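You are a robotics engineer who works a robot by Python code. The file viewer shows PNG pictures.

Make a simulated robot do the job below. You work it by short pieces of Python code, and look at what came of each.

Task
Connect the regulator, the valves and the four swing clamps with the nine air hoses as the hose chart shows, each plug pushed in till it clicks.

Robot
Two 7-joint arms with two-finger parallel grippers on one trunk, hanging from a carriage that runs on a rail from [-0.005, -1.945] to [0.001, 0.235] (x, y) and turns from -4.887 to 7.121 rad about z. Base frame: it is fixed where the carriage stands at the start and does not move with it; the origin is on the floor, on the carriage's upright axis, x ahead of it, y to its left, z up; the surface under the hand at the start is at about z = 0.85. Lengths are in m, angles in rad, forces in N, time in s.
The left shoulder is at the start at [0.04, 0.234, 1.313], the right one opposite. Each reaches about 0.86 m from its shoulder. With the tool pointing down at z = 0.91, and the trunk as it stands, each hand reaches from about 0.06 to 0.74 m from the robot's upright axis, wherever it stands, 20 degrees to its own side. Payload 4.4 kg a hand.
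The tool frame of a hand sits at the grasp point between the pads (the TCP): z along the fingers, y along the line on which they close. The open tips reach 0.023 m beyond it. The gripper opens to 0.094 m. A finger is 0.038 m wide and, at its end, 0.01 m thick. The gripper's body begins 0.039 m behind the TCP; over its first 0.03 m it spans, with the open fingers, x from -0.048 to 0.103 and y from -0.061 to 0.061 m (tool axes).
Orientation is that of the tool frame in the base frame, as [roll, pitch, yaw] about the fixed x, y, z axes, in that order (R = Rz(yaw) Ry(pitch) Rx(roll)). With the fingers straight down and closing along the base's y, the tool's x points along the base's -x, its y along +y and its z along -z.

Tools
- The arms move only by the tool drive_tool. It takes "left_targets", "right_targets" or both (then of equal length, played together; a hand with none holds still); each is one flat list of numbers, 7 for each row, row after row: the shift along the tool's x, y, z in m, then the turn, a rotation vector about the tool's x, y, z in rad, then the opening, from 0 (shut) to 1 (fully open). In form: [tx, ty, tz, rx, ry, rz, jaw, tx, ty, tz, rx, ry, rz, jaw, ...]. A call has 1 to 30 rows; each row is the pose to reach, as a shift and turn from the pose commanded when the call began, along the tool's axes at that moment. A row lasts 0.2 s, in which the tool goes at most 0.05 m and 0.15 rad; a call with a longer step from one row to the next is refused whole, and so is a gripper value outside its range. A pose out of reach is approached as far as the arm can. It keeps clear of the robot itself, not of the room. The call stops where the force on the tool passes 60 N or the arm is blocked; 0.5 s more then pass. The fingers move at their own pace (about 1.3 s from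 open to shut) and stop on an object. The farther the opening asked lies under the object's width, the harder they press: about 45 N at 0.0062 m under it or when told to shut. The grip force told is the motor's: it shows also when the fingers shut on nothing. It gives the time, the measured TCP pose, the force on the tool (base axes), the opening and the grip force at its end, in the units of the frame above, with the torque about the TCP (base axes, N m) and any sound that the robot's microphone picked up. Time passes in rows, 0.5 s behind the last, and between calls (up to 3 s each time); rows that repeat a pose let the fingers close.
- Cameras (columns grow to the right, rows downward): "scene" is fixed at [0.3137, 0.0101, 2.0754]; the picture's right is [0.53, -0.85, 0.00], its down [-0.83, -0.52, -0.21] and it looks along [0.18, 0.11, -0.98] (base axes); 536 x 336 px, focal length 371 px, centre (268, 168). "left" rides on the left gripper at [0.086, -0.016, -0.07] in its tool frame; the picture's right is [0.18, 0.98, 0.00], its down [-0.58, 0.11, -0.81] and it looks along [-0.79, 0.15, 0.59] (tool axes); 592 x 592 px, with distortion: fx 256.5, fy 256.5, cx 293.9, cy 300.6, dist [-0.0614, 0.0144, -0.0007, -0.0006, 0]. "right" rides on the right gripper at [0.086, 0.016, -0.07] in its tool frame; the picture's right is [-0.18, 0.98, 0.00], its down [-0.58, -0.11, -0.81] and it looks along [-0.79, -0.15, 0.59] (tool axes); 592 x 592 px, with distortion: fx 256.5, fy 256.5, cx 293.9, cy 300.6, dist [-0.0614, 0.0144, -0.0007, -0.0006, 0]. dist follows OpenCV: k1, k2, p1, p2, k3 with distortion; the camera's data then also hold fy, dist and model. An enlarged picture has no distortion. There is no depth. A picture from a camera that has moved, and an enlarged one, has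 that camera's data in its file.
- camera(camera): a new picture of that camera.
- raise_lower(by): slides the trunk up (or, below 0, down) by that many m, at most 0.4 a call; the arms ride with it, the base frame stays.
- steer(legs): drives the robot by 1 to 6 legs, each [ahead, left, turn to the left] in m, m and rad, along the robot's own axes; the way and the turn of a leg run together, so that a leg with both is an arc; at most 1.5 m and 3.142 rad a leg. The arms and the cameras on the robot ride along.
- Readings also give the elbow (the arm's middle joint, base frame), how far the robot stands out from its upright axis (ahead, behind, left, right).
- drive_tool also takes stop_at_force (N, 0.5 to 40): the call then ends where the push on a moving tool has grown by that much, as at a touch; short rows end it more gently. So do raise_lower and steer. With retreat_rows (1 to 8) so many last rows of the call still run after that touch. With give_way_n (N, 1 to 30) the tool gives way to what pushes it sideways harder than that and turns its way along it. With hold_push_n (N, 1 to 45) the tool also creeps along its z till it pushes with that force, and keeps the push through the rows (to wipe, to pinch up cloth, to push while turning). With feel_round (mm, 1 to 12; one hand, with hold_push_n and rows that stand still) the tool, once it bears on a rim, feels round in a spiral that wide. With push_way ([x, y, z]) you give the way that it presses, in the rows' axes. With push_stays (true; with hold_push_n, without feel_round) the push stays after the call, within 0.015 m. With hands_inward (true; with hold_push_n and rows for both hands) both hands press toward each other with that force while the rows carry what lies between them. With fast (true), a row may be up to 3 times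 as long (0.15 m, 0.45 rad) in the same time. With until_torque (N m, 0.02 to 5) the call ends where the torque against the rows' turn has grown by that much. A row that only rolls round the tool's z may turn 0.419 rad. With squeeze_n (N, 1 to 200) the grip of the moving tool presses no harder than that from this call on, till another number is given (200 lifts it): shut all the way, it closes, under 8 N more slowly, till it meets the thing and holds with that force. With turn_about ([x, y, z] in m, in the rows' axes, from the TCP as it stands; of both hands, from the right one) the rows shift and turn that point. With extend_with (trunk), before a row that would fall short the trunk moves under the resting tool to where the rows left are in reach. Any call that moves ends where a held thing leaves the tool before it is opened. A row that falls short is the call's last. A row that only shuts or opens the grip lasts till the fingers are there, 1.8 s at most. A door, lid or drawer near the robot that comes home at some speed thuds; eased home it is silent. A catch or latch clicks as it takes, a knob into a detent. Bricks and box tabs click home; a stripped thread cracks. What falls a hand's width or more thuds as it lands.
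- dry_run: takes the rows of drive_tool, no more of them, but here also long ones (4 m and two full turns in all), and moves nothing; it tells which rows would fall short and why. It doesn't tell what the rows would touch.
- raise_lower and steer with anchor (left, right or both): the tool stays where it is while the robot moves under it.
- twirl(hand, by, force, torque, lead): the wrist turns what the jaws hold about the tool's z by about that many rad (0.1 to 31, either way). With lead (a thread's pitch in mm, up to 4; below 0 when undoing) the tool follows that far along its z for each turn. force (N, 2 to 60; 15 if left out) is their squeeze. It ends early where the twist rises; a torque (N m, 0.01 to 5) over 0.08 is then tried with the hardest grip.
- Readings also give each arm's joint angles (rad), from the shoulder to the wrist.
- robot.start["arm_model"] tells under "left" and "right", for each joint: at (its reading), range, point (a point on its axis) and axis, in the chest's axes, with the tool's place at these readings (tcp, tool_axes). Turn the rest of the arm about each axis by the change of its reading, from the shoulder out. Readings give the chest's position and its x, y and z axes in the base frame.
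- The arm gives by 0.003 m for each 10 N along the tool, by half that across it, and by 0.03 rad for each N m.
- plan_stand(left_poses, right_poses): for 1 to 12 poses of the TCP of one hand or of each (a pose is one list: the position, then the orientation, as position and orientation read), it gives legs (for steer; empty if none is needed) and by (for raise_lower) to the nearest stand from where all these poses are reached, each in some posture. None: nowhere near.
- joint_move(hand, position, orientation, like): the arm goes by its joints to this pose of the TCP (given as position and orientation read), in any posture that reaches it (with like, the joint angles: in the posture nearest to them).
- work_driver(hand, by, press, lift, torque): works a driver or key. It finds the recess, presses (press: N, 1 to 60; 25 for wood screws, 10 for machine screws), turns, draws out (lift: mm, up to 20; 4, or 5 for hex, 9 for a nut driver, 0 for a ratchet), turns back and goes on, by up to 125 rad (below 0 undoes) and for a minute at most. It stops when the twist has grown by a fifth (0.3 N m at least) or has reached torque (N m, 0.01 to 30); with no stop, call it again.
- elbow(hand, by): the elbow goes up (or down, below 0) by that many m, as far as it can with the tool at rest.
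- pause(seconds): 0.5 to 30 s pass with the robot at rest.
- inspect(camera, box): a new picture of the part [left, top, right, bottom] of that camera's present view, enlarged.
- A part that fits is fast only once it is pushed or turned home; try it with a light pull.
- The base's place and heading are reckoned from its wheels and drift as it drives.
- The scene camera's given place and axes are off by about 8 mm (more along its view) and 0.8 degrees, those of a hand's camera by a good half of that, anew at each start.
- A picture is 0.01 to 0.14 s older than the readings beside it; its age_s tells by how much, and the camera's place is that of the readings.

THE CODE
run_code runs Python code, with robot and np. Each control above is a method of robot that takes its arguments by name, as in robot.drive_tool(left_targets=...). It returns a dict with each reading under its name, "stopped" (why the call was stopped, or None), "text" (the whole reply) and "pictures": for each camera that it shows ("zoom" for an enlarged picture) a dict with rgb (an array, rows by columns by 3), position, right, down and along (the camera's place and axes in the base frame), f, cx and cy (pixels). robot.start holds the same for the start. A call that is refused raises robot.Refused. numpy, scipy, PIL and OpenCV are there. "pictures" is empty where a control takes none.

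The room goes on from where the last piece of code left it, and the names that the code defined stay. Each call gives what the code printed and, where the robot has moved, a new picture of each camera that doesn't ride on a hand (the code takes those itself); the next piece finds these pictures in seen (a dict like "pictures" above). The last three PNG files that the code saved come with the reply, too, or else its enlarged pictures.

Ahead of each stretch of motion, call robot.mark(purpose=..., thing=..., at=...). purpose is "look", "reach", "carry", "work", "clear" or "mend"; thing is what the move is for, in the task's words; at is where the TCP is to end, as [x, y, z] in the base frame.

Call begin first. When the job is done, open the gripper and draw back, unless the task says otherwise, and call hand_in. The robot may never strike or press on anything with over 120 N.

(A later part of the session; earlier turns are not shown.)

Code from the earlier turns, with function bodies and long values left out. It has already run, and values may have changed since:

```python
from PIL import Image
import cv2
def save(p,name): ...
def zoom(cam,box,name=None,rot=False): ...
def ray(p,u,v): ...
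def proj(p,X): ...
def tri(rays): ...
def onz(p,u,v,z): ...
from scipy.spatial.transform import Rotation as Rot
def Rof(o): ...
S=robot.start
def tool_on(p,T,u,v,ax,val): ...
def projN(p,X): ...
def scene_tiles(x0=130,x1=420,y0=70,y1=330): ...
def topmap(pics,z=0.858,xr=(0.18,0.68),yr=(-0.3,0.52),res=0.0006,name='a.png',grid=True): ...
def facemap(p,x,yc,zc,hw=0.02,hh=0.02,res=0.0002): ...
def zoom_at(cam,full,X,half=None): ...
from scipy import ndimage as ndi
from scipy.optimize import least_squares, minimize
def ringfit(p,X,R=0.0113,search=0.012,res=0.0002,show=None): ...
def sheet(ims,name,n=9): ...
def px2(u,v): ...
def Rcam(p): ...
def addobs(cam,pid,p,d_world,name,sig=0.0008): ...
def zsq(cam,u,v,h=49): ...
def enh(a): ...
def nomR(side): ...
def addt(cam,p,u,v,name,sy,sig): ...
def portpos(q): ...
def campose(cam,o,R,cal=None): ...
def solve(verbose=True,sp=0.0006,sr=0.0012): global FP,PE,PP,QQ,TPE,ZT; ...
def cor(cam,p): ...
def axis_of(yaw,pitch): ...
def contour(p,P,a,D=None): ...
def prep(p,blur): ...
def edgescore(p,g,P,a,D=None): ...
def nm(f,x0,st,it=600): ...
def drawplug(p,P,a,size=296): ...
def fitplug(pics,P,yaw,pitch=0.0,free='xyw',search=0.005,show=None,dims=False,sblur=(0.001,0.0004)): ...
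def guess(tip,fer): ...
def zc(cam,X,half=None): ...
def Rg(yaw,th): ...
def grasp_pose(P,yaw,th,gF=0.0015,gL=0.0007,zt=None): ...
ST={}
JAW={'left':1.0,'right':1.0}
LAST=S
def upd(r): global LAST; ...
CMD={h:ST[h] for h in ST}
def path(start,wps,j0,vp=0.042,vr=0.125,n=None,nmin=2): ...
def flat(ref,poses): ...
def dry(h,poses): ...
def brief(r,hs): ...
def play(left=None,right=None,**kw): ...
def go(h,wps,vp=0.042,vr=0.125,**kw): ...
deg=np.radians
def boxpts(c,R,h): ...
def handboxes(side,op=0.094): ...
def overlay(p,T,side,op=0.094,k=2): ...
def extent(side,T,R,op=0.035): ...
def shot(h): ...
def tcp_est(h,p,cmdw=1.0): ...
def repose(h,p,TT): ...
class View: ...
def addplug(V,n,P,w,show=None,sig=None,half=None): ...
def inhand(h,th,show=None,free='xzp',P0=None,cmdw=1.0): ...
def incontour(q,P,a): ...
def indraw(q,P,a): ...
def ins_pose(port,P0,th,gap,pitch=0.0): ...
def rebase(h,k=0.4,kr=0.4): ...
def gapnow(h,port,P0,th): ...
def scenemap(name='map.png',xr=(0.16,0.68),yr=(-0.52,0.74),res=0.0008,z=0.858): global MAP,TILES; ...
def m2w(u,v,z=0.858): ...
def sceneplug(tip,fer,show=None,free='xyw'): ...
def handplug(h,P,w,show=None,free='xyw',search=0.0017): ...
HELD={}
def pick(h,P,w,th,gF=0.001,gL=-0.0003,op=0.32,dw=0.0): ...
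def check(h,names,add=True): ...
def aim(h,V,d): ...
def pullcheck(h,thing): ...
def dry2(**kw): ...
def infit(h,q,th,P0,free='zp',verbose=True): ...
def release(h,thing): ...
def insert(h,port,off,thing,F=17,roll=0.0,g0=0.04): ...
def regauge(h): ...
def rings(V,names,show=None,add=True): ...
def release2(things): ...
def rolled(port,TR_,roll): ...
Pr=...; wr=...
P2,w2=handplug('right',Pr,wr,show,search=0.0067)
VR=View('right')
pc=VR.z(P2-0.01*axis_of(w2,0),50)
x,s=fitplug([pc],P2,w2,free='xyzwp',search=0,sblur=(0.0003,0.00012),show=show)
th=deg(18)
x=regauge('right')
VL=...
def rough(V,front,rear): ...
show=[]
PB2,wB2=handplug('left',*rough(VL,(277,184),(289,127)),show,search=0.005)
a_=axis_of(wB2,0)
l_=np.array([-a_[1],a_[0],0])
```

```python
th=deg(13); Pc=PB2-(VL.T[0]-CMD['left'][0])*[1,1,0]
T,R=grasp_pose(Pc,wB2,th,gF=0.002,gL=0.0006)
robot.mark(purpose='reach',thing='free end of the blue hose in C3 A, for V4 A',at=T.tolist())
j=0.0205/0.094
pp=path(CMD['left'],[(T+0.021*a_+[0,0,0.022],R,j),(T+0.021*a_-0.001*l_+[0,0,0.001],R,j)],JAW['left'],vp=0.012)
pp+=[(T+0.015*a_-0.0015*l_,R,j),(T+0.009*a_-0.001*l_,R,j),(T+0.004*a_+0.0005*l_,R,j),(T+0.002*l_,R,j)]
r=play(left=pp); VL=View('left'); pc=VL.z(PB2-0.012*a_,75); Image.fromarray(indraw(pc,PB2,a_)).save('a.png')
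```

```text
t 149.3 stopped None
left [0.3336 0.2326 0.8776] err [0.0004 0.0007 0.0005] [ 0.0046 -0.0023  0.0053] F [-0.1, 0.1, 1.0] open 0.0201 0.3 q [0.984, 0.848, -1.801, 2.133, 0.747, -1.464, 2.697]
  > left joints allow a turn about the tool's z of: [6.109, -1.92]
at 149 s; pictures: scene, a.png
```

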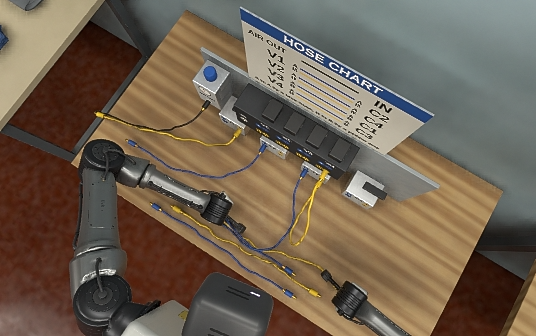

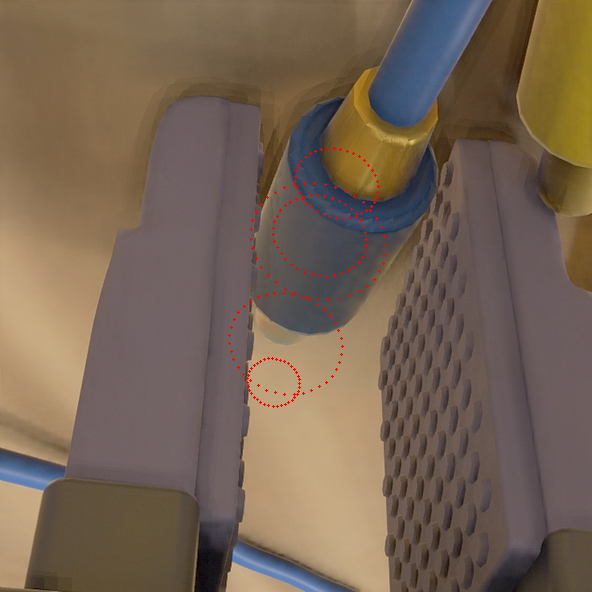

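```python
show=[]
A=onz(pc,304,334,ZT+0.016); B=onz(pc,368,232,ZT+0.016); A[2]=ZT+0.008
PB3,wB3=handplug('left',A,wB2-0.08,show,search=0.0034); sheet(show,'a.png',1)
T,R=VL.T; Lc=T+R@[0.019,0,0.023]
print('plug front rel. L',(PB3-Lc)@a_*1000,(PB3-Lc)@l_*1000)
for n,uv,h_ in(('yellow front top',(590,167),0.016),('yellow front edge',(518,95),0.008),('stem tip',(572,213),0.011),('stem side',(540,180),0.008)):
    X=onz(pc,*uv,ZT+h_); print(n,round((X-Lc)@a_*1000,1),round((X-Lc)@l_*1000,1))
save(VL.full,'b.png')
```

```text
hand fit [0.3386 0.2392 0.8579 1.1104 0.    ] [ 0.4222 -0.2881  0.    ] -0.028 1.62 pose-cmd [0.3101 0.2452 0.2746]
plug front rel. L 21.61238493806808 -2.314703021173133
yellow front top -15.7 18.2
yellow front edge -14.6 12.1
stem tip -2.4 22.5
stem side -3.2 18.8
at 149 s; pictures: a.png, b.png
```

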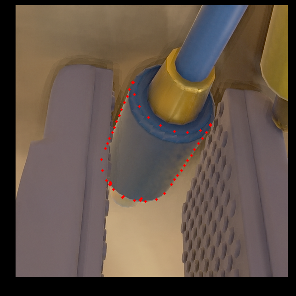

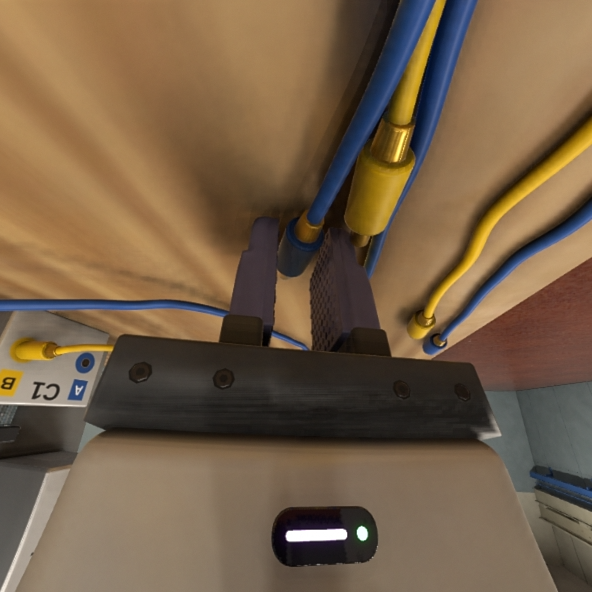

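```python
T,R=CMD['left']; T=T-0.001*l_; T2=T+0.05*axis_of(1.3,0); R2=Rg(1.25,th)
robot.mark(purpose='mend',thing='draw the blue plug past the yellow one to grip it further back',at=T2.tolist())
r=play(left=[(T,R,0.0),(T,R,0.0)]+path((T,R),[((T+T2)/2+[0,0,0.008],R,0),(T2,R2,0)],0,vp=0.014)+[(T2,R2,0.27)])
VL=View('left'); save(VL.full,'b.png')
```

```text
t 151.8 stopped None
left [0.3484 0.279  0.8762] err [ 0.0009 -0.0008 -0.0009] [0.0028 0.0017 0.0022] F [-0.4, -0.4, 0.9] open 0.0251 0.1 q [1.005, 0.955, -1.798, 2.096, 0.773, -1.379, 2.606]
  > left joints allow a turn about the tool's z of: [5.934, -0.524]
at 152 s; pictures: scene, b.png
```

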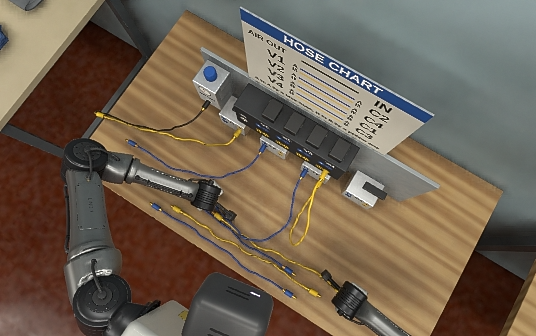

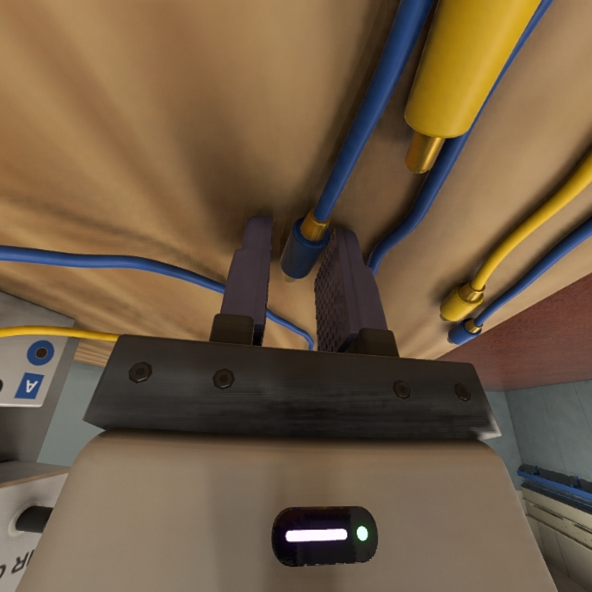

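```python
show=[]; PB3,wB3=handplug('left',*rough(VL,(294,277),(310,246)),show,search=0.005)
T,R=VL.T; Lc=T+R@[0.019,0,0.023]; a_=axis_of(1.25,0); l_=np.array([-a_[1],a_[0],0])
print('front rel. L',(PB3-Lc)@a_*1000,(PB3-Lc)@l_*1000,'yellow tip',(onz(VL.full,417,172,ZT+0.01)-Lc)@np.stack([a_,l_],1)*1000,'hose',[(onz(VL.full,*uv,ZT+0.003)-Lc)@np.stack([a_,l_],1)*1000 for uv in((412,220),(380,250))])
sheet(show,'a.png',1)
```

```text
hand fit [0.3499 0.2873 0.8579 1.1704 0.    ] [-0.2697  1.7283  0.    ] -0.015 1.63 pose-cmd [ 0.3548 -0.3281 -0.4249]
front rel. L 21.377924992324896 0.5166410550124425 yellow tip [-39.6071  24.7515] hose [array([-14.4652,  40.4011]), array([ 7.2862, 37.7518])]
at 152 s; pictures: a.png
```

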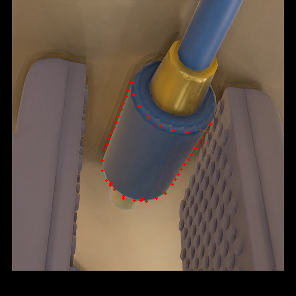

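```python
Pc=PB3-(VL.T[0]-CMD['left'][0])*[1,1,0]; T,R=grasp_pose(Pc,wB3,th,gF=0.003,gL=0.0006); l_=np.array([-np.sin(wB3),np.cos(wB3),0])
robot.mark(purpose='reach',thing='free end of the blue hose in C3 A, for V4 A',at=T.tolist())
r=play(left=path(CMD['left'],[(T+0.001*l_,R,0.3)],JAW['left'],vp=0.012))
show=[]; PB4,wB4=handplug('left',PB3,wB3,show,search=0.005); VL=View('left'); sheet(show,'b.png',1)
Fc=VL.T[0]+VL.T[1]@[-0.019,0,0.023]; g=(PB4-Fc)@axis_of(wB3,0); print('front ahead of F',g*1000)
if 0.0012<g<0.006:
    T,R=CMD['left']; r=play(left=[(T,R,0.0),(T,R,0.0)])
    HELD['left']=dict(th=th,pitch=0.0,P=np.array([g+0.019*np.cos(th)+0.023*np.sin(th),0,0.0075-0.019*np.sin(th)-0.023*np.cos(th)])); x=regauge('left')
```

```text
t 153.8 stopped None
left [0.3379 0.2632 0.8772] err [-0.0003 -0.0002  0.0001] [0.0016 0.001  0.0045] F [0.0, -0.2, 0.4] open 0.0334 0.1 q [1.021, 0.925, -1.84, 2.133, 0.745, -1.393, 2.601]
  > left joints allow a turn about the tool's z of: [5.934, -0.524]
hand fit [0.3508 0.2905 0.8579 1.1697 0.    ] [0.9617 3.1905 0.    ] -0.001 1.65 pose-cmd [-0.225  -0.2504  0.0977]
front ahead of F 6.446281744227515
at 154 s; pictures: scene, b.png
```

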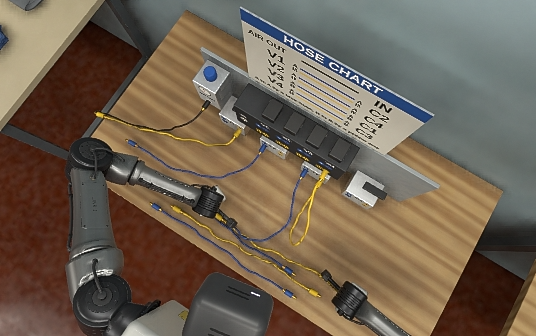

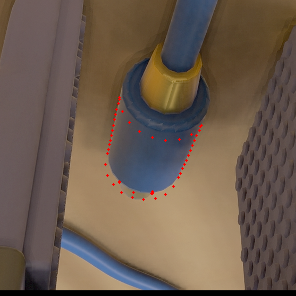

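```python
g=0.003; T,R=CMD['left']; r=play(left=[(T-0.0005*l_,R,0.0),(T-0.0005*l_,R,0.0)])
HELD['left']=dict(th=th,pitch=0.0,P=np.array([g+0.019*np.cos(th)+0.023*np.sin(th),0,0.0075-0.019*np.sin(th)-0.023*np.cos(th)])); x=regauge('left')
```

```text
t 154.6 stopped None
left [0.3391 0.263  0.8787] err [ 0.0004 -0.0002  0.0016] [0.0016 0.001  0.0045] F [-0.2, -0.4, 0.8] open 0.0139 45.3 q [1.023, 0.927, -1.838, 2.131, 0.747, -1.391, 2.597]
  > left joints allow a turn about the tool's z of: [5.934, -0.524]
in hand [ 0.      0.     -0.4484] yaw,pitch [0.     0.0144] 1.86
at 155 s; pictures: scene, a.png
```

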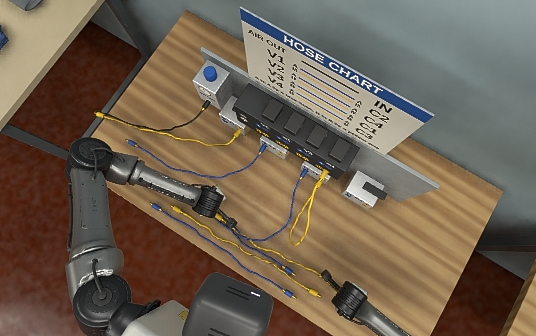

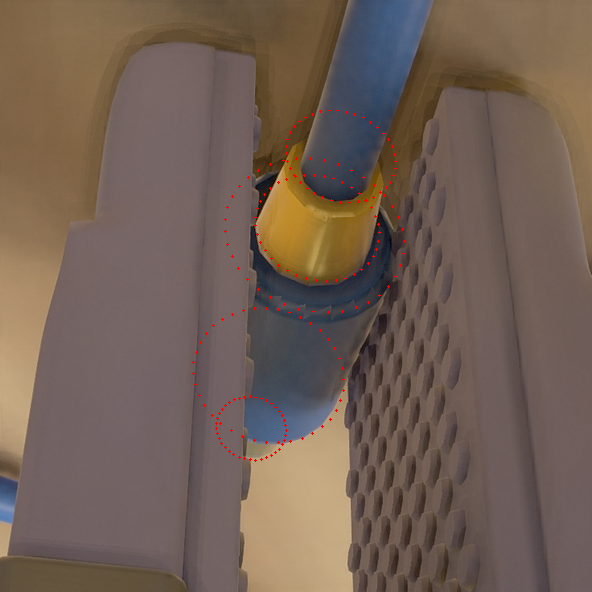

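```python
H=HELD['left']; H['P']=x[:3].copy(); T=CMD['left'][0]; Ti,Ri=ins_pose('V4A',H['P'],th,0.04)
wps=[(T+[0.006,0,0.05],CMD['left'][1],0),(np.array([0.42,0.18,1.07]),Rg(0.7,th),0),(np.array([0.49,0.04,1.11]),Rg(0.15,th),0),(Ti,Ri,0)]
pp=path(CMD['left'],wps,0,vp=0.034)
if dry2(left=pp+[(*ins_pose('V4A',H['P'],th,-0.006),0)]):
    robot.mark(purpose='carry',thing='blue hose from C3 A to V4 A',at=ins_pose('V4A',H['P'],th,0.0)[0].tolist())
    play(left=pp); rebase('left',0.25,0.25)
    V,d=check('left',['V3A','V3B','V2B','V2A','C4A']); x=regauge('left')
```

```text
every row is in reach
t 158.2 stopped None
left [ 0.5203 -0.0108  1.0899] err [ 0.0008 -0.0004  0.0006] [-0.0054 -0.0001 -0.0009] F [0.3, -0.2, 0.2] open 0.0139 44.8 q [1.475, 0.278, -1.63, 1.696, 1.243, -1.463, 1.445]
  > left joints allow a turn about the tool's z of: [4.538, -1.92]
pose-cmd [ 0.2998 -0.2822 -0.0222] [-0.0038  0.0002 -0.001 ]
V3A [ 0.     -0.3156 -0.5913] [0.0109 0.0111 2.6515] left out
V3B [ 0.     -0.5281 -0.7164] [0.011  0.0111 6.4664] 
V2B [ 0.     -0.4025 -0.6693] [0.011  0.0111 6.4267] 
V2A [ 0.     -0.3706 -0.5517] [0.0111 0.0111 4.2474] 
C4A [ 0.     -1.574  -1.8068] [0.0111 0.0111 5.6629] 
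in hand [ 0.      0.     -0.1287] yaw,pitch [ 0.     -0.0176] 1.81
at 158 s; pictures: scene, b.png, a.png
```

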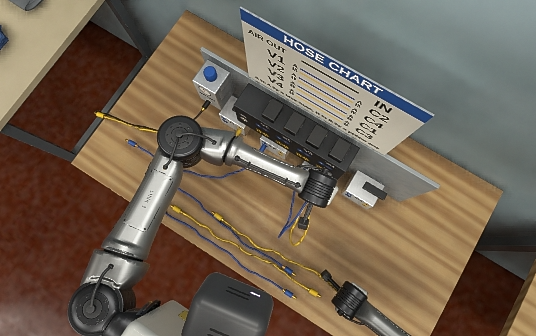

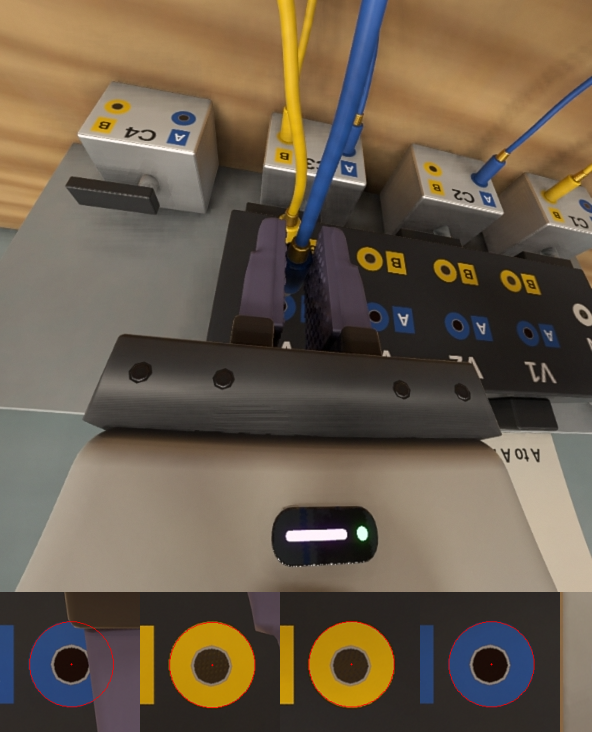

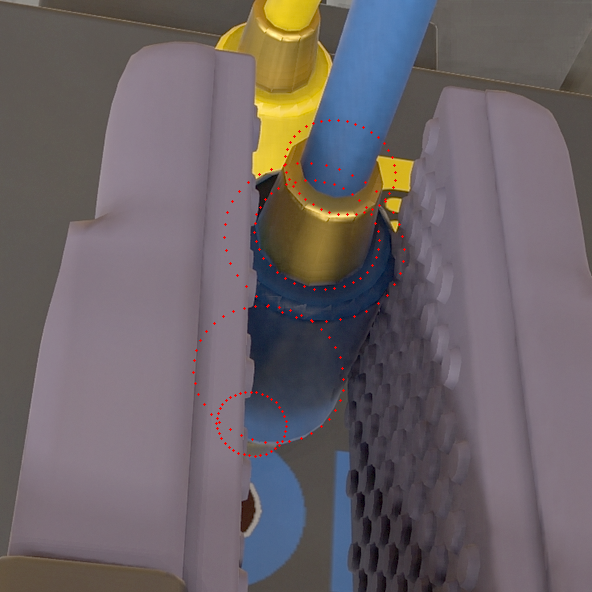

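```python
ok=insert('left','V4A',np.array([0,-0.0002,-0.0007]),'blue hose plug into V4 A'); print(ok)
_=scenemap(yr=(-0.48,0.80))
```

```text
t 161.3 stopped stopped in row 12 (left hand): the force on the tool changed by as much as was asked; the commanded pose now lies on the row's line, as far along as the tool got
left [ 0.5594 -0.0108  1.089 ] err [-0.0063 -0.      0.0004] [ 0.0016  0.0069 -0.0013] F [-6.4, 1.2, 0.8] open 0.0139 45.1 q [1.47, 0.243, -1.613, 1.543, 1.258, -1.447, 1.323]
  > left joints allow a turn about the tool's z of: [4.363, -1.745]
  > heard: snap
  > stopped in row 12 (left hand): the force on the tool changed by as much as was asked; the commanded pose now lies on the row's line, as far along as the tool got
gap mm 0.1 torque [-0.01, 0.08, -0.01]
t 162.1 stopped None
left [ 0.5591 -0.0106  1.0887] err [0.002  0.0002 0.0005] [-0.0025 -0.0021 -0.0033] F [6.5, -2.9, -1.5] open 0.0138 45.1 q [1.466, 0.25, -1.614, 1.559, 1.246, -1.442, 1.332]
  > left joints allow a turn about the tool's z of: [4.363, -1.745]
pull [6.5, -2.9, -1.5] moved mm -0.3
True
at 162 s; pictures: scene, map.png
```

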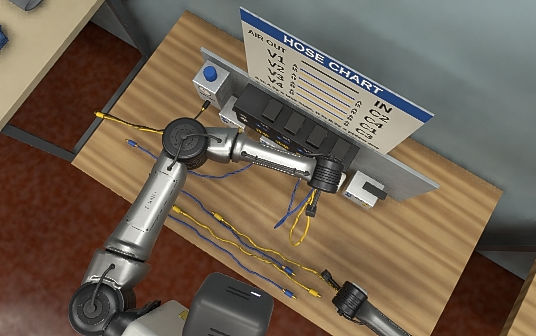

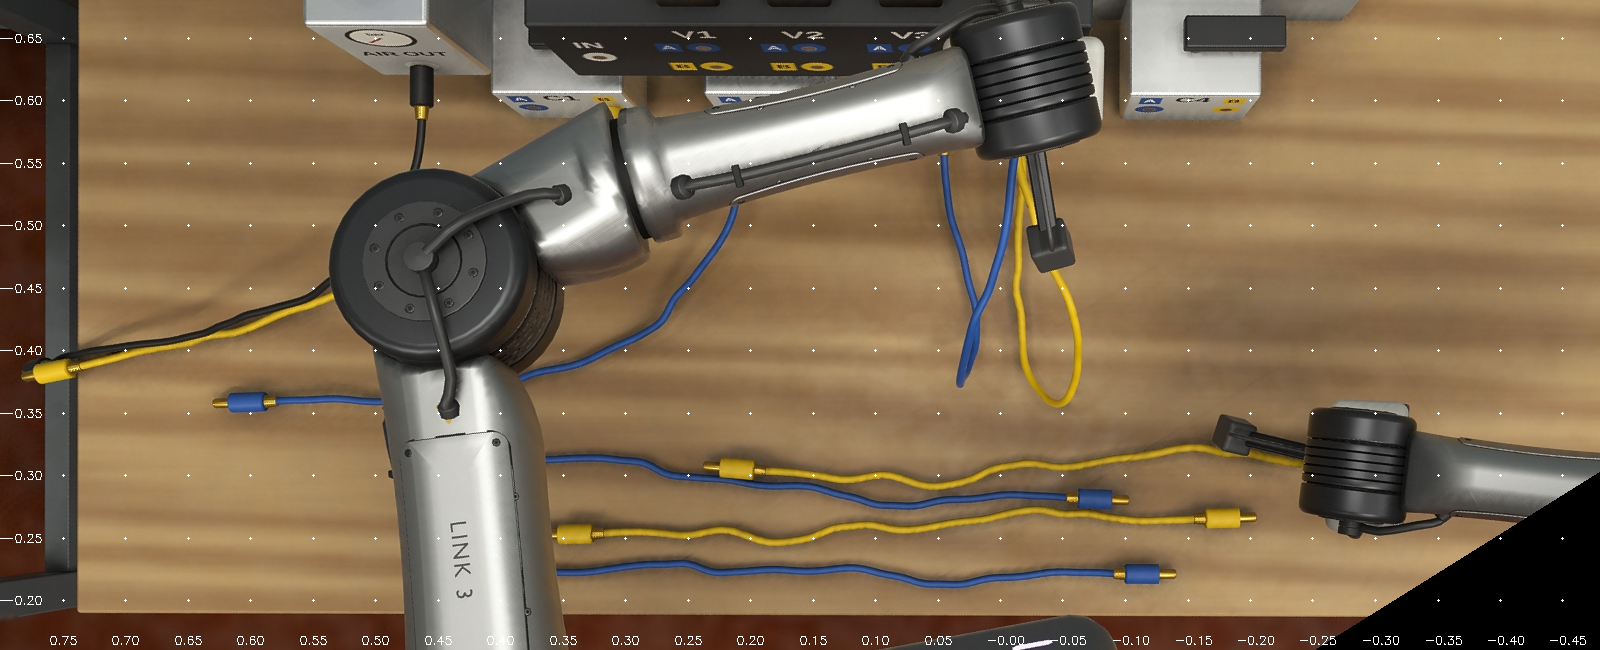

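```python
w=release2({'left':'blue hose plug in V4 A'})
T,R=CMD['right']
lp=path(CMD['left'],[w['left'],(np.array([0.46,0.12,1.10]),Rg(0.5,th),0.36),(np.array([0.385,0.22,1.01]),Rg(1.15,deg(16)),0.36)],JAW['left'])
rp=path(CMD['right'],[(np.array([0.40,-0.372,0.90]),Rg(-1.42,deg(18)),0)],0,n=len(lp))
if dry2(left=lp,right=rp):
    robot.mark(purpose='reach',thing='left plug of the yellow hose for C2 B and V1 B; the right hand draws it clear',at=[0.32,0.12,0.878])
    play(left=lp,right=rp); rebase('left',0.25,0.25); rebase('right',0.25,0.25)
    _=scenemap(xr=(0.18,0.62),yr=(-0.45,0.45),res=0.0006)
```

```text
t 162.9 stopped None
left [ 0.5583 -0.0101  1.0874] err [-0.0014  0.0007 -0.0008] [ 0.0035 -0.0021  0.0033] F [0.4, -0.1, -0.5] open 0.0307 0.1 q [1.466, 0.246, -1.614, 1.553, 1.246, -1.447, 1.335]
  > left joints allow a turn about the tool's z of: [4.363, -1.745]
every row is in reach
t 166.0 stopped None
left [0.3819 0.2197 1.0119] err [-0.0031 -0.0003  0.0019] [0.0022 0.0007 0.005 ] F [-0.5, -0.2, 0.1] open 0.0339 0.1 q [1.26, 0.845, -1.703, 2.255, 1.037, -1.667, 2.611]
right [ 0.3996 -0.3731  0.9001] err [-0.0004 -0.0011  0.0001] [-0.0024 -0.0029 -0.0028] F [0.4, -0.1, -1.0] open 0.0138 44.8 q [1.237, 1.058, -1.955, 1.955, -2.234, 1.288, -0.578]
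  > left joints allow a turn about the tool's z of: [5.934, -0.524]
  > right joints allow a turn about the tool's z of: [3.84, -2.618]
at 166 s; pictures: scene, map.png
```

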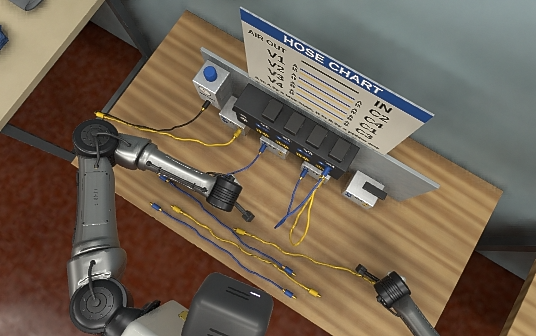

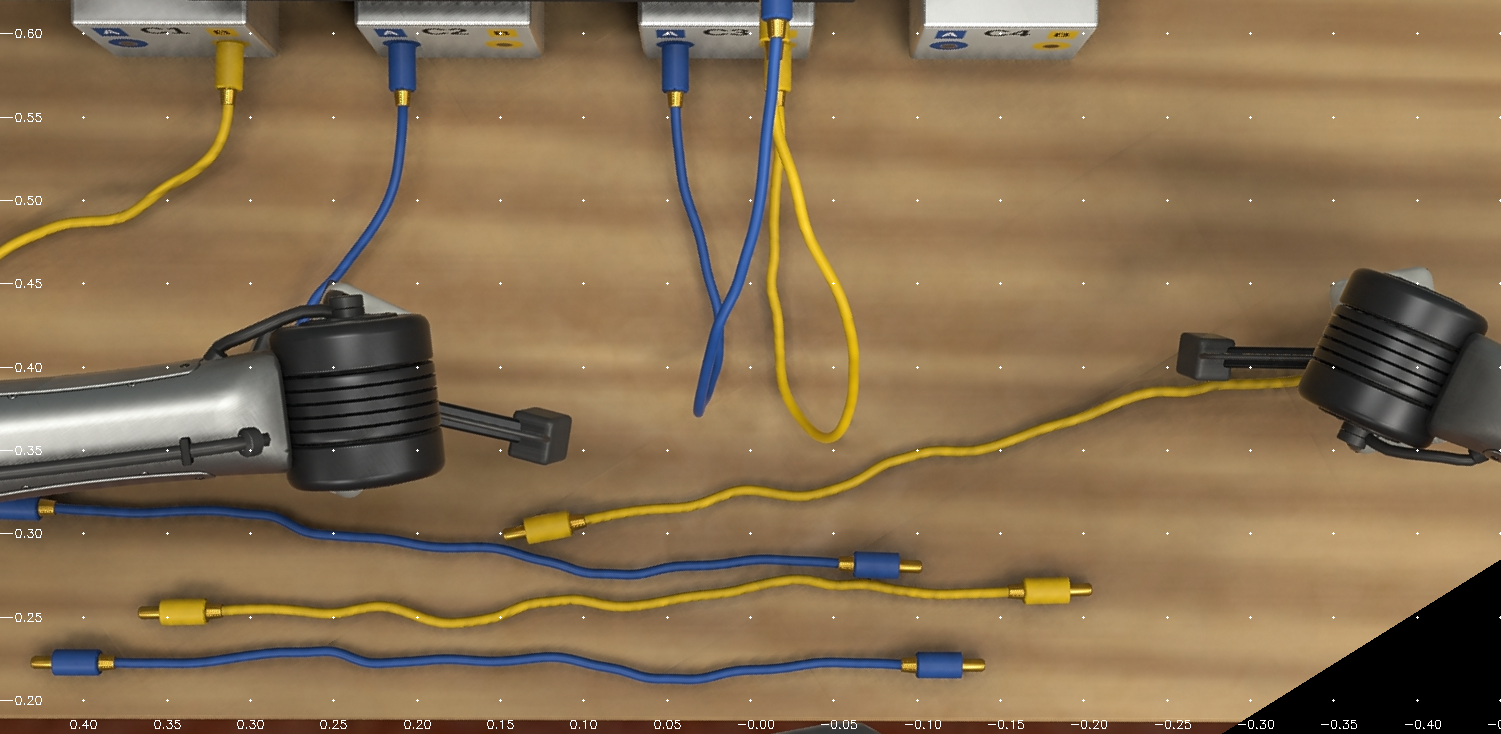

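```python
show=[]; Pl,wl=sceneplug((504,535),(585,521),show); th=deg(22); Tl,Rl=grasp_pose(Pl,wl,th)
lp=path(CMD['left'],[(Tl+[0,0,0.03],Rl,0.28)],JAW['left'],vp=0.03)
if dry2(left=lp+[(Tl,Rl,0.28)]):
    robot.mark(purpose='reach',thing='left plug of the yellow hose for C2 B and V1 B',at=Tl.tolist())
    play(left=lp); rebase('left',0.25,0.25)
    P2,w2=handplug('left',Pl,wl,show,search=0.0034); VL=View('left'); save(VL.full,'b.png')
    pc=VL.z(P2-0.01*axis_of(w2,0),50); x,s=fitplug([pc],P2,w2,free='xyzwp',search=0,sblur=(0.0003,0.00012),show=show); print(x[:5],s)
sheet(show,'a.png',3)
```

```text
plug [0.3016 0.1341 0.8579 1.7436 0.    ] 3.28
left hand would fall short: row 5, 6, 7, 8, 9 (row 5: joint 6, 7 at its end (1 is at the shoulder); short by 0.005 m and 0.017 rad; another posture of the arm reaches the last pose; with extend_with the robot looks for a place from which the rows are in reach)
at 166 s; pictures: scene, a.png
```

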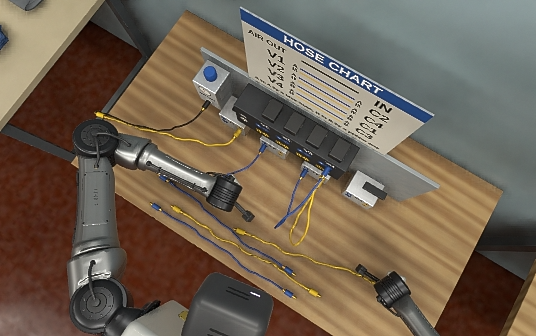

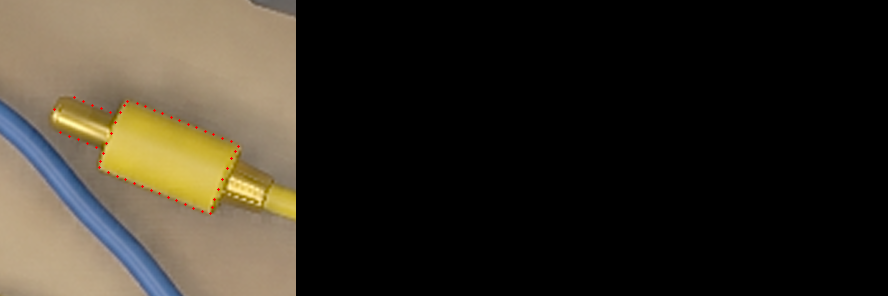

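```python
AM=S['arm_model']
def fk(h,q,dz=0.0,base=(0,0,0)):
    m=AM[h]; R=np.eye(3); t=np.zeros(3); pts=[]
    for i in range(7):
        p=np.array(m['point'][i]); ax=np.array(m['axis'][i]); pts.append(R@p+t); Ri=Rot.from_rotvec(ax/np.linalg.norm(ax)*(q[i]-m['at'][i])).as_matrix()
        t=R@(p-Ri@p)+t; R=R@Ri
    Rb=Rot.from_euler('z',base[2]).as_matrix(); o=np.array([base[0],base[1],1.3131+dz])
    return Rb@(R@m['tcp']+t)+o,Rb@R@np.array(m['tool_axes']).T,[Rb@p+o for p in pts]
def ik(h,T,R,q0,dz=0.0,base=(0,0,0)):
    lo,hi=np.array(AM[h]['range']).T
    def f(q):
        t,r,_=fk(h,q,dz,base); m=np.maximum(0,0.35-np.minimum(q-lo,hi-q))
        return np.r_[(t-T)*100,Rot.from_matrix(r@R.T).as_rotvec()*30,m*0.5,(q-q0)*0.02]
    s=least_squares(f,np.clip(q0,lo+1e-3,hi-1e-3),bounds=(lo,hi)); t,r,p=fk(h,s.x,dz,base)
    return s.x,np.linalg.norm(t-T),Rot.from_matrix(r@R.T).magnitude(),np.minimum(s.x-lo,hi-s.x).min(),p[3]
ql=np.array(LAST['left_joint angles']); qr=np.array(LAST['right_joint angles']); print(fk('left',ql)[0],ST['left'][0])
for dz,base in((0,(0,0,0)),(0.08,(0,0,0)),(-0.1,(0,0,0)),(0,(0,-0.12,0))):
    print(dz,base,ik('left',Tl,Rl,ql,dz,base))
for dw in(0.15,0.3): print(dw,ik('left',*grasp_pose(Pl,wl-dw,th),ql))
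print('Y4L',ik('left',*grasp_pose([0.253,0.355,0.858],1.58,th),ql)); print('B4L',ik('left',*grasp_pose([0.222,0.417,0.858],1.56,deg(13)),ql))
print('Y4R',ik('right',*grasp_pose([0.265,-0.19,0.858],-1.55,deg(18)),qr)); print('B4R',ik('right',*grasp_pose([0.221,-0.127,0.858],-1.57,deg(18)),qr))
print('B3R right',ik('right',*grasp_pose([0.28,-0.088,0.858],-1.6,deg(13)),qr))
```

```text
[0.3815 0.2201 1.0114] [0.3819 0.2197 1.0119]
0 (0, 0, 0) (array([ 0.5045,  0.4475, -1.2603,  1.9589,  0.5772, -2.0071,  3.002 ]), np.float64(0.01654707735879626), 0.05558860150134103, np.float64(4.440892098500626e-16), array([0.2178, 0.3696, 1.0109]))
0.08 (0, 0, 0) (array([ 0.2093,  0.2925, -0.9917,  1.7662,  0.1775, -1.9852,  2.71  ]), np.float64(2.5522149285245292e-05), 7.964576490200574e-05, np.float64(0.021910342843995068), array([0.1329, 0.3173, 1.0385]))
-0.1 (0, 0, 0) (array([ 0.6862,  0.5506, -1.257 ,  2.1269,  0.8249, -2.0071,  3.002 ]), np.float64(0.052715714581147294), 0.18038166759781898, np.float64(4.440892098500626e-16), array([0.2596, 0.405 , 0.9603]))
0 (0, -0.12, 0) (array([ 0.3521,  0.6966, -1.0522,  2.1089,  0.5317, -2.0062,  2.8419]), np.float64(3.324048624233578e-05), 0.0001143697596110972, np.float64(0.0009262450081015672), array([0.1596, 0.3338, 1.0325]))
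0.15 (array([ 0.5996,  0.4538, -1.4   ,  1.9995,  0.62  , -2.0071,  3.002 ]), np.float64(0.0057179781418539005), 0.019384570763923425, np.float64(4.440892098500626e-16), array([0.242 , 0.3709, 1.0271]))
0.3 (array([ 0.6397,  0.4553, -1.477 ,  2.0366,  0.6026, -2.0071,  2.9351]), np.float64(4.373721810680385e-05), 0.00014926609932878777, np.float64(4.440892098500626e-16), array([0.2513, 0.3711, 1.034 ]))
Y4L (array([ 0.2163,  1.0429, -1.0583,  2.2635,  0.4945, -1.7481,  2.7056]), np.float64(1.5800474770481502e-05), 3.1617872503585e-05, np.float64(0.24981878028826454), array([0.1005, 0.5442, 1.1092]))
B4L (array([ 0.0907,  1.3301, -1.0251,  2.2753,  0.5857, -1.3143,  2.6628]), np.float64(9.850826147305972e-06), 1.1759884960529386e-05, np.float64(0.23799713453743587), array([0.0666, 0.5917, 1.1998]))
Y4R (array([ 0.9924,  0.6059, -1.9387,  2.1906, -2.3287,  1.6573,  0.1793]), np.float64(2.4085093273261458e-06), 3.3279432705386943e-06, np.float64(0.3227043489954817), array([ 0.3055, -0.4237,  1.1264]))
B4R (array([ 1.0382,  0.3631, -2.0659,  2.1813, -2.2477,  1.6583,  0.4553]), np.float64(1.6762864691574324e-06), 2.3199994356156125e-06, np.float64(0.33198541105542034), array([ 0.3424, -0.3417,  1.1176]))
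B3R right (array([ 0.9565,  0.3754, -1.8354,  2.0354, -2.2526,  1.6571,  0.2485]), np.float64(1.6042632350476053e-07), 5.408849004300378e-07, np.float64(0.34998945967364214), array([ 0.329 , -0.3436,  1.0992]))
at 166 s; pictures: none, as the robot has not moved
```

```python
for th_,dw in((22,0.2),(22,0.3),(22,0.4),(18,0.15),(18,0.25),(18,0.35)):
    T_,R_=grasp_pose(Pl,wl-dw,deg(th_)); print(th_,dw,end=' '); dry2(left=path(CMD['left'],[(T_+[0,0,0.03],R_,0.3),(T_,R_,0.3)],0.3))
def pose6(T,R): return list(map(float,T))+list(map(float,Rot.from_matrix(R).as_euler('xyz')))
print(robot.plan_stand(left_poses=[pose6(Tl,Rl)])['text'])
print('right at Y3L',ik('right',Tl,Rl,np.array([1.3,0,-2,1.3,-2,1.2,-2.8])))
for dz in(0,0.06,0.1): print('right at C2B',dz,ik('right',*ins_pose('C2B',HELD['right']['P'],deg(18),-0.006),np.array([1.3,0,-2,1.3,-2,1.2,-1.7]),dz))
```

```text
22 0.2 left hand would fall short: row 5, 6, 7 (row 5: joint 6, 7 at its end (1 is at the shoulder); short by 0.018 m and 0.052 rad; another posture of the arm reaches the last pose; with extend_with the robot looks for a place from which the rows are in reach)
22 0.3 left hand would fall short: row 6 (row 6: joint 6, 7 at its end (1 is at the shoulder); short by 0.033 m and 0.087 rad; another posture of the arm reaches the last pose; with extend_with the robot looks for a place from which the rows are in reach)
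22 0.4 every row is in reach
18 0.15 left hand would fall short: row 5, 6 (row 5: joint 6, 7 at its end (1 is at the shoulder); short by 0.011 m and 0.035 rad; another posture of the arm reaches the last pose; with extend_with the robot looks for a place from which the rows are in reach)
18 0.25 every row is in reach
18 0.35 every row is in reach
legs: []
by: 0.0
right at Y3L (array([ 1.403 , -0.0417, -2.2884,  1.7976, -2.1554,  0.5798, -2.711 ]), np.float64(6.908643894986485e-06), 3.84518227947671e-05, np.float64(0.27722457145711443), array([ 0.4045, -0.1953,  1.2306]))
right at C2B 0 (array([ 1.0978, -0.1934, -1.5911,  0.9076, -2.2922,  1.2332, -1.9007]), np.float64(1.434898677104769e-05), 2.382513826420911e-05, np.float64(0.20799441505560418), array([ 0.3615, -0.1317,  1.1479]))
right at C2B 0.06 (array([ 1.0005, -0.278 , -1.5891,  0.6689, -2.3416,  1.0945, -1.9869]), np.float64(3.244816487164223e-05), 5.002098487389507e-05, np.float64(0.12342754955376978), array([ 0.3356, -0.1016,  1.1829]))
right at C2B 0.1 (array([ 0.9374, -0.4014, -1.5742,  0.3634, -2.3357,  0.9433, -2.113 ]), np.float64(0.0010372766932878182), 0.0014365821026721534, np.float64(3.181788166273236e-11), array([ 0.3079, -0.0593,  1.2163]))
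at 166 s; pictures: scene
```

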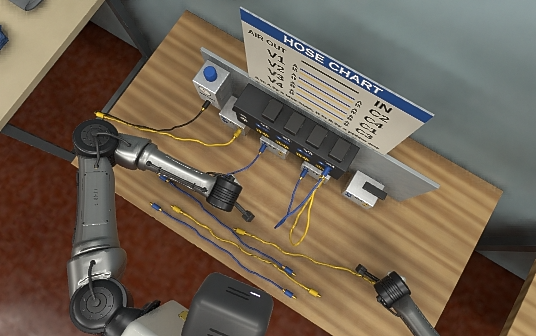

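```python
th=deg(18); dw=-0.25
def gpose(P,w,th,dw,gF=0.002,gL=-0.0003):
    T,R=grasp_pose(P,w+dw,th,gF,gL); T[:2]+=(0.021*(axis_of(w+dw,0)-axis_of(w,0)))[:2]; return T,R
Tl,Rl=gpose(Pl,wl,th,dw)
lp=path(CMD['left'],[(Tl+[0,0,0.028],Rl,0.3)],JAW['left'],vp=0.03)
if dry2(left=lp+[(Tl,Rl,0.28)]):
    robot.mark(purpose='reach',thing='left plug of the yellow hose for C2 B and V1 B',at=Tl.tolist())
    play(left=lp); rebase('left',0.25,0.25); show=[]
    P2,w2=handplug('left',Pl,wl,show,search=0.0034); VL=View('left'); save(VL.full,'b.png')
    pc=VL.z(P2-0.01*axis_of(w2,0),50); x,s=fitplug([pc],P2,w2,free='xyzwp',search=0,sblur=(0.0003,0.00012),show=show); print(x[:5],s)
    sheet(show,'a.png',2)
```

```text
every row is in reach
t 168.4 stopped None
left [0.3029 0.1057 0.9043] err [-0.0019 -0.0016 -0.001 ] [ 0.0007 -0.0016  0.0045] F [0.0, 0.3, 0.1] open 0.0289 0.0 q [0.689, 0.483, -1.452, 2.105, 0.703, -1.99, 3.014]
  > left joints allow a turn about the tool's z of: [6.283, 0.0]
hand fit [0.3017 0.1329 0.8579 1.7526 0.    ] [ 0.0495 -1.2612  0.    ] 0.009 2.32 pose-cmd [-0.9129 -0.6906 -0.8347]
[0.3016 0.1332 0.8577 1.7564 0.0289] 2.4238643609101294
at 168 s; pictures: scene, b.png, a.png
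```

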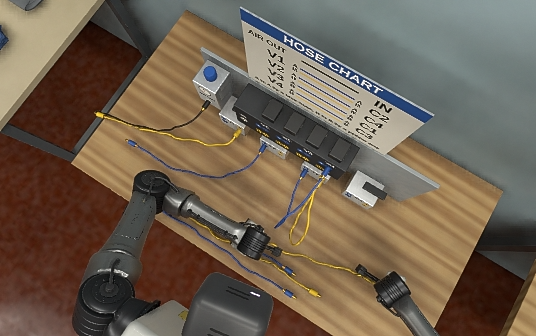

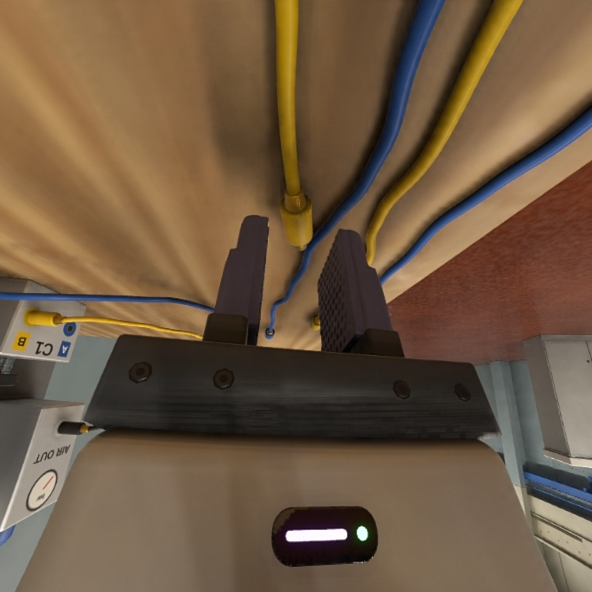

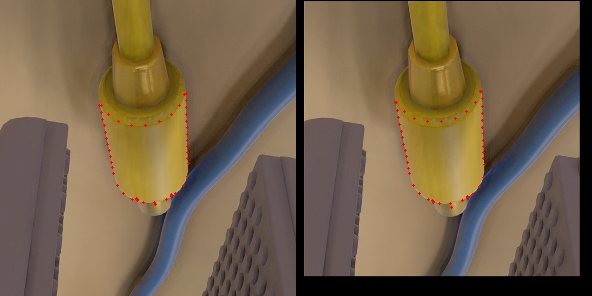

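```python
q=pick('left',np.array([0.3038,0.1338,0.858]),w2,th,gF=0.002,op=0.28,dw=-0.27); x=regauge('left'); print(LAST['left_ft_torque'])
VL=View('left'); save(VL.full,'b.png')
```

```text
t 171.0 stopped None
left [0.3047 0.1053 0.8784] err [-0.0024 -0.0017  0.0011] [0.0029 0.0003 0.0011] F [0.3, 0.5, 0.9] open 0.0145 44.5 q [0.668, 0.482, -1.477, 2.04, 0.658, -1.927, 2.972]
  > left joints allow a turn about the tool's z of: [6.283, -0.175]
in hand [0.     0.     0.2714] yaw,pitch [0.     0.0105] 1.92
[-0.02, 0.03, 0.02]
at 171 s; pictures: scene, a.png, b.png
```

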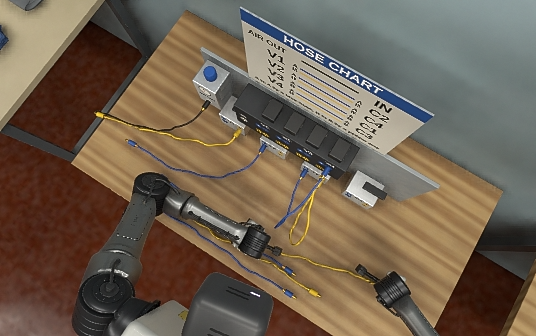

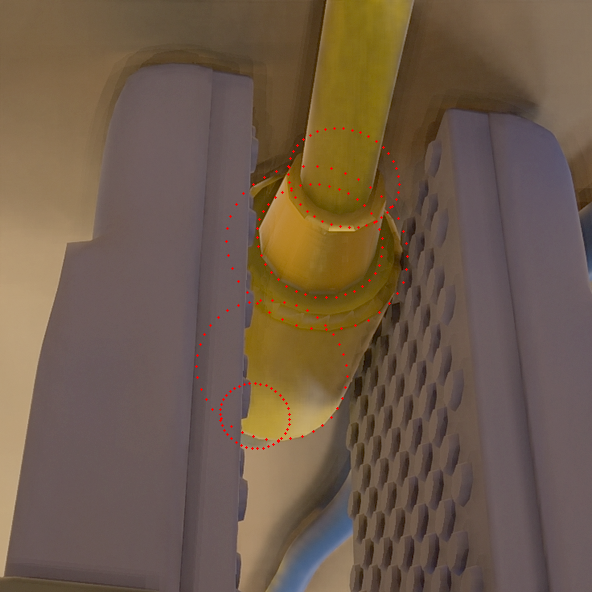

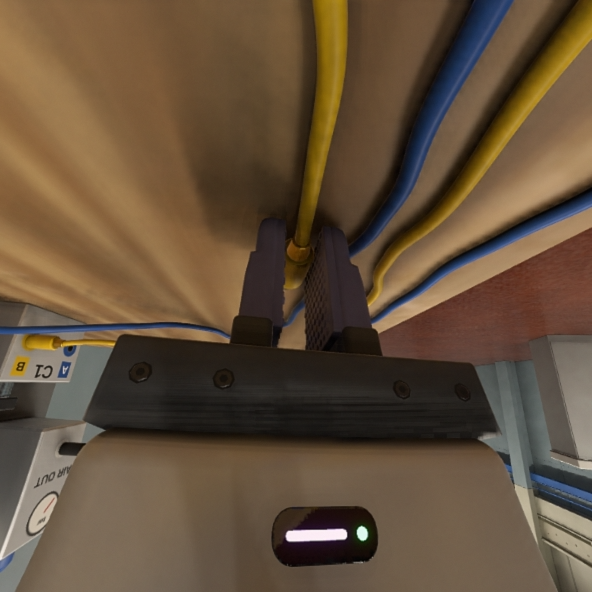

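```python
def rear(h,pose):
    H=HELD[h]; return pose[0]+pose[1]@Rg(0,H['th']).T@(H['P']-[0.037,0,0])
H=HELD['left']; H['P']=x[:3].copy(); rebase('left',0.4,0.2); T,R=CMD['left']; Ti,Ri=ins_pose('C2B',H['P'],th,0.04)
lp=path(CMD['left'],[(T+[0.015,0.005,0.035],Rg(1.3,th),0),(np.array([0.40,0.15,0.98]),Rg(0.75,th),0),(np.array([0.49,0.15,0.945]),Rg(0.15,th),0),(Ti,Ri,0)],0,vp=0.03)
rp=path(CMD['right'],[(np.array([0.385,-0.30,0.96]),Rg(-1.35,th),0),(np.array([0.37,-0.20,1.07]),Rg(-0.95,th),0),(np.array([0.40,-0.11,1.12]),Rg(-0.5,th),0)],0,n=len(lp)-4); rp+=[rp[-1]]*4
print(len(lp),'span',np.linalg.norm(rear('left',CMD['left'])-rear('right',CMD['right'])),[round(float(np.linalg.norm(rear('left',a)-rear('right',b))),3) for a,b in zip(lp,rp)])
if dry2(left=lp,right=rp):
    robot.mark(purpose='carry',thing='yellow hose to C2 B and V1 B',at=ins_pose('C2B',H['P'],th,0.0)[0].tolist())
    play(left=lp,right=rp); rebase('left',0.25,0.25); rebase('right',0.25,0.25)
    V,d=check('left',['C1A','C4A','C4B']); x=regauge('left')
```

```text
15 span 0.469005278148045 [0.455, 0.431, 0.403, 0.383, 0.368, 0.354, 0.338, 0.322, 0.309, 0.304, 0.307, 0.318, 0.332, 0.342, 0.347]
every row is in reach
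t 174.4 stopped None
left [0.5184 0.1443 0.9088] err [-0.001  -0.0001 -0.0008] [-0.0006  0.0022  0.0053] F [-0.1, 0.1, -0.3] open 0.0141 45.3 q [1.073, 0.607, -1.613, 1.721, 0.798, -1.216, 1.276]
right [ 0.3995 -0.1089  1.1203] err [-0.0005  0.0011  0.0003] [-0.001   0.0053  0.0013] F [0.8, 0.0, -0.2] open 0.0138 44.9 q [1.609, 0.564, -1.738, 2.278, -1.885, 1.628, -0.916]
  > left joints allow a turn about the tool's z of: [4.712, -2.967]
  > right joints allow a turn about the tool's z of: [4.014, -2.094]
pose-cmd [-0.3769 -0.0918 -0.7195] [-0.0001  0.0016  0.0025]
C1A [ 0.     -0.2326 -0.7952] [0.011  0.0111 5.0699] 
in hand [ 0.      0.     -0.5506] yaw,pitch [ 0.   -0.01] 1.52
at 174 s; pictures: scene, b.png, a.png
```

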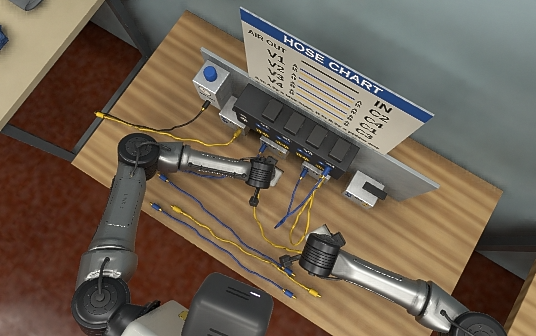

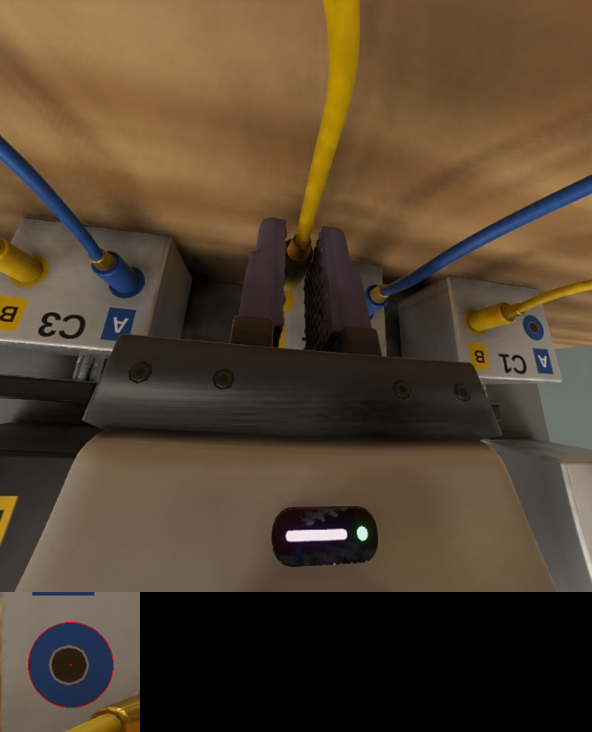

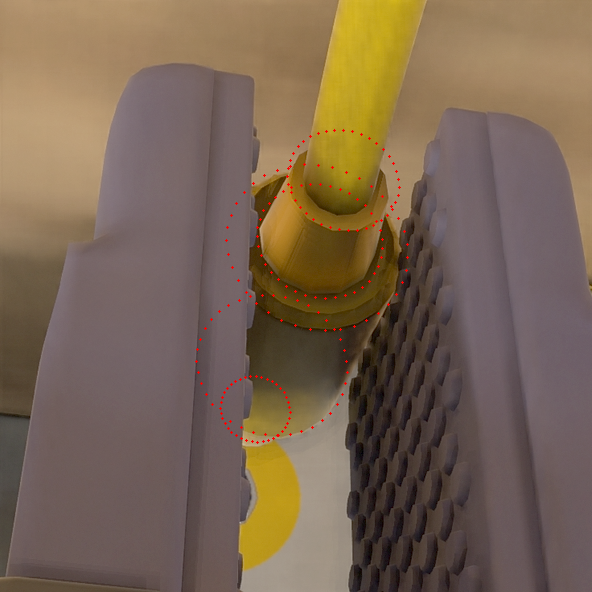

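```python
def arcfit(V,port,h,roll=0.0,name='c.png'):
    z=V.z(PP[port],40); res=0.0001; im,ys,zs=facemap(z,*PP[port],0.016,0.016,res); f=ndi.gaussian_filter(im.astype(np.float32),(1.5,1.5,0)); gy,gx=np.gradient(f,axis=0),np.gradient(f,axis=1)
    an=np.radians(np.linspace(-70,35,40)); sg=-1 if h=='left' else 1; ca,sa=sg*np.cos(an),np.sin(an); c0=(im.shape[0]-1)/2
    def sc(c):
        xx=c[0]+110.5*ca; yy=c[1]+110.5*sa
        g=np.stack([ndi.map_coordinates(gx[...,k],[yy,xx],order=1)*ca+ndi.map_coordinates(gy[...,k],[yy,xx],order=1)*sa for k in range(3)],-1); return np.sqrt(np.linalg.norm(g,axis=1)).mean()
    b=max((sc([c0+i,c0+j]),i,j) for i in range(-26,27,2) for j in range(-26,27,2)); c,s=nm(lambda c:-sc(c),[c0+b[1],c0+b[2]],[1,1])
    v=im.copy(); cv2.circle(v,(int(round(c[0])),int(round(c[1]))),110,(255,0,0),1); Image.fromarray(v).save(name)
    d=np.array([0,-(c[0]-c0)*res,-(c[1]-c0)*res]); print('arc',port,d*1000,round(s,2)); return d
dd=arcfit(V,'C2B','left')
```

```text
arc C2B [ 0.     -0.8076 -0.623 ] 3.89
at 174 s; pictures: c.png
```

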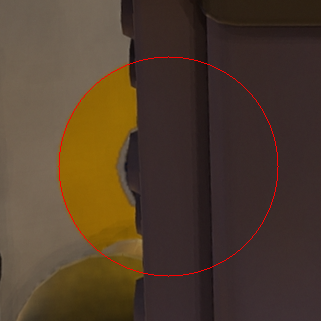

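```python
ok=insert('left','C2B',np.array([0,-0.0004,0.0002]),'yellow hose plug into C2 B'); print(ok)
_=scenemap(yr=(-0.48,0.80)); x=regauge('right')
```

```text
t 177.6 stopped stopped in row 12 (left hand): the force on the tool changed by as much as was asked; the commanded pose now lies on the row's line, as far along as the tool got
left [0.558  0.1446 0.9101] err [-0.0076  0.0008  0.0003] [ 0.0006  0.0102 -0.0025] F [-4.4, 0.6, 0.4] open 0.0137 45.1 q [1.108, 0.553, -1.604, 1.576, 0.873, -1.175, 1.173]
  > left joints allow a turn about the tool's z of: [4.538, -2.967]
  > heard: snap
  > stopped in row 12 (left hand): the force on the tool changed by as much as was asked; the commanded pose now lies on the row's line, as far along as the tool got
gap mm 1.4 torque [0.02, 0.18, 0.07]
t 178.3 stopped None
left [0.5578 0.1448 0.9099] err [0.0021 0.0009 0.0005] [ 0.0006  0.0042 -0.0025] F [2.5, -1.2, -2.0] open 0.0137 44.6 q [1.103, 0.56, -1.604, 1.585, 0.862, -1.171, 1.18]
  > left joints allow a turn about the tool's z of: [4.538, -2.967]
pull [2.5, -1.2, -2.0] moved mm -0.2
True
in hand [0.     0.     0.0115] yaw,pitch [ 0.     -0.0068] 2.09
at 178 s; pictures: scene, map.png, a.png
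```

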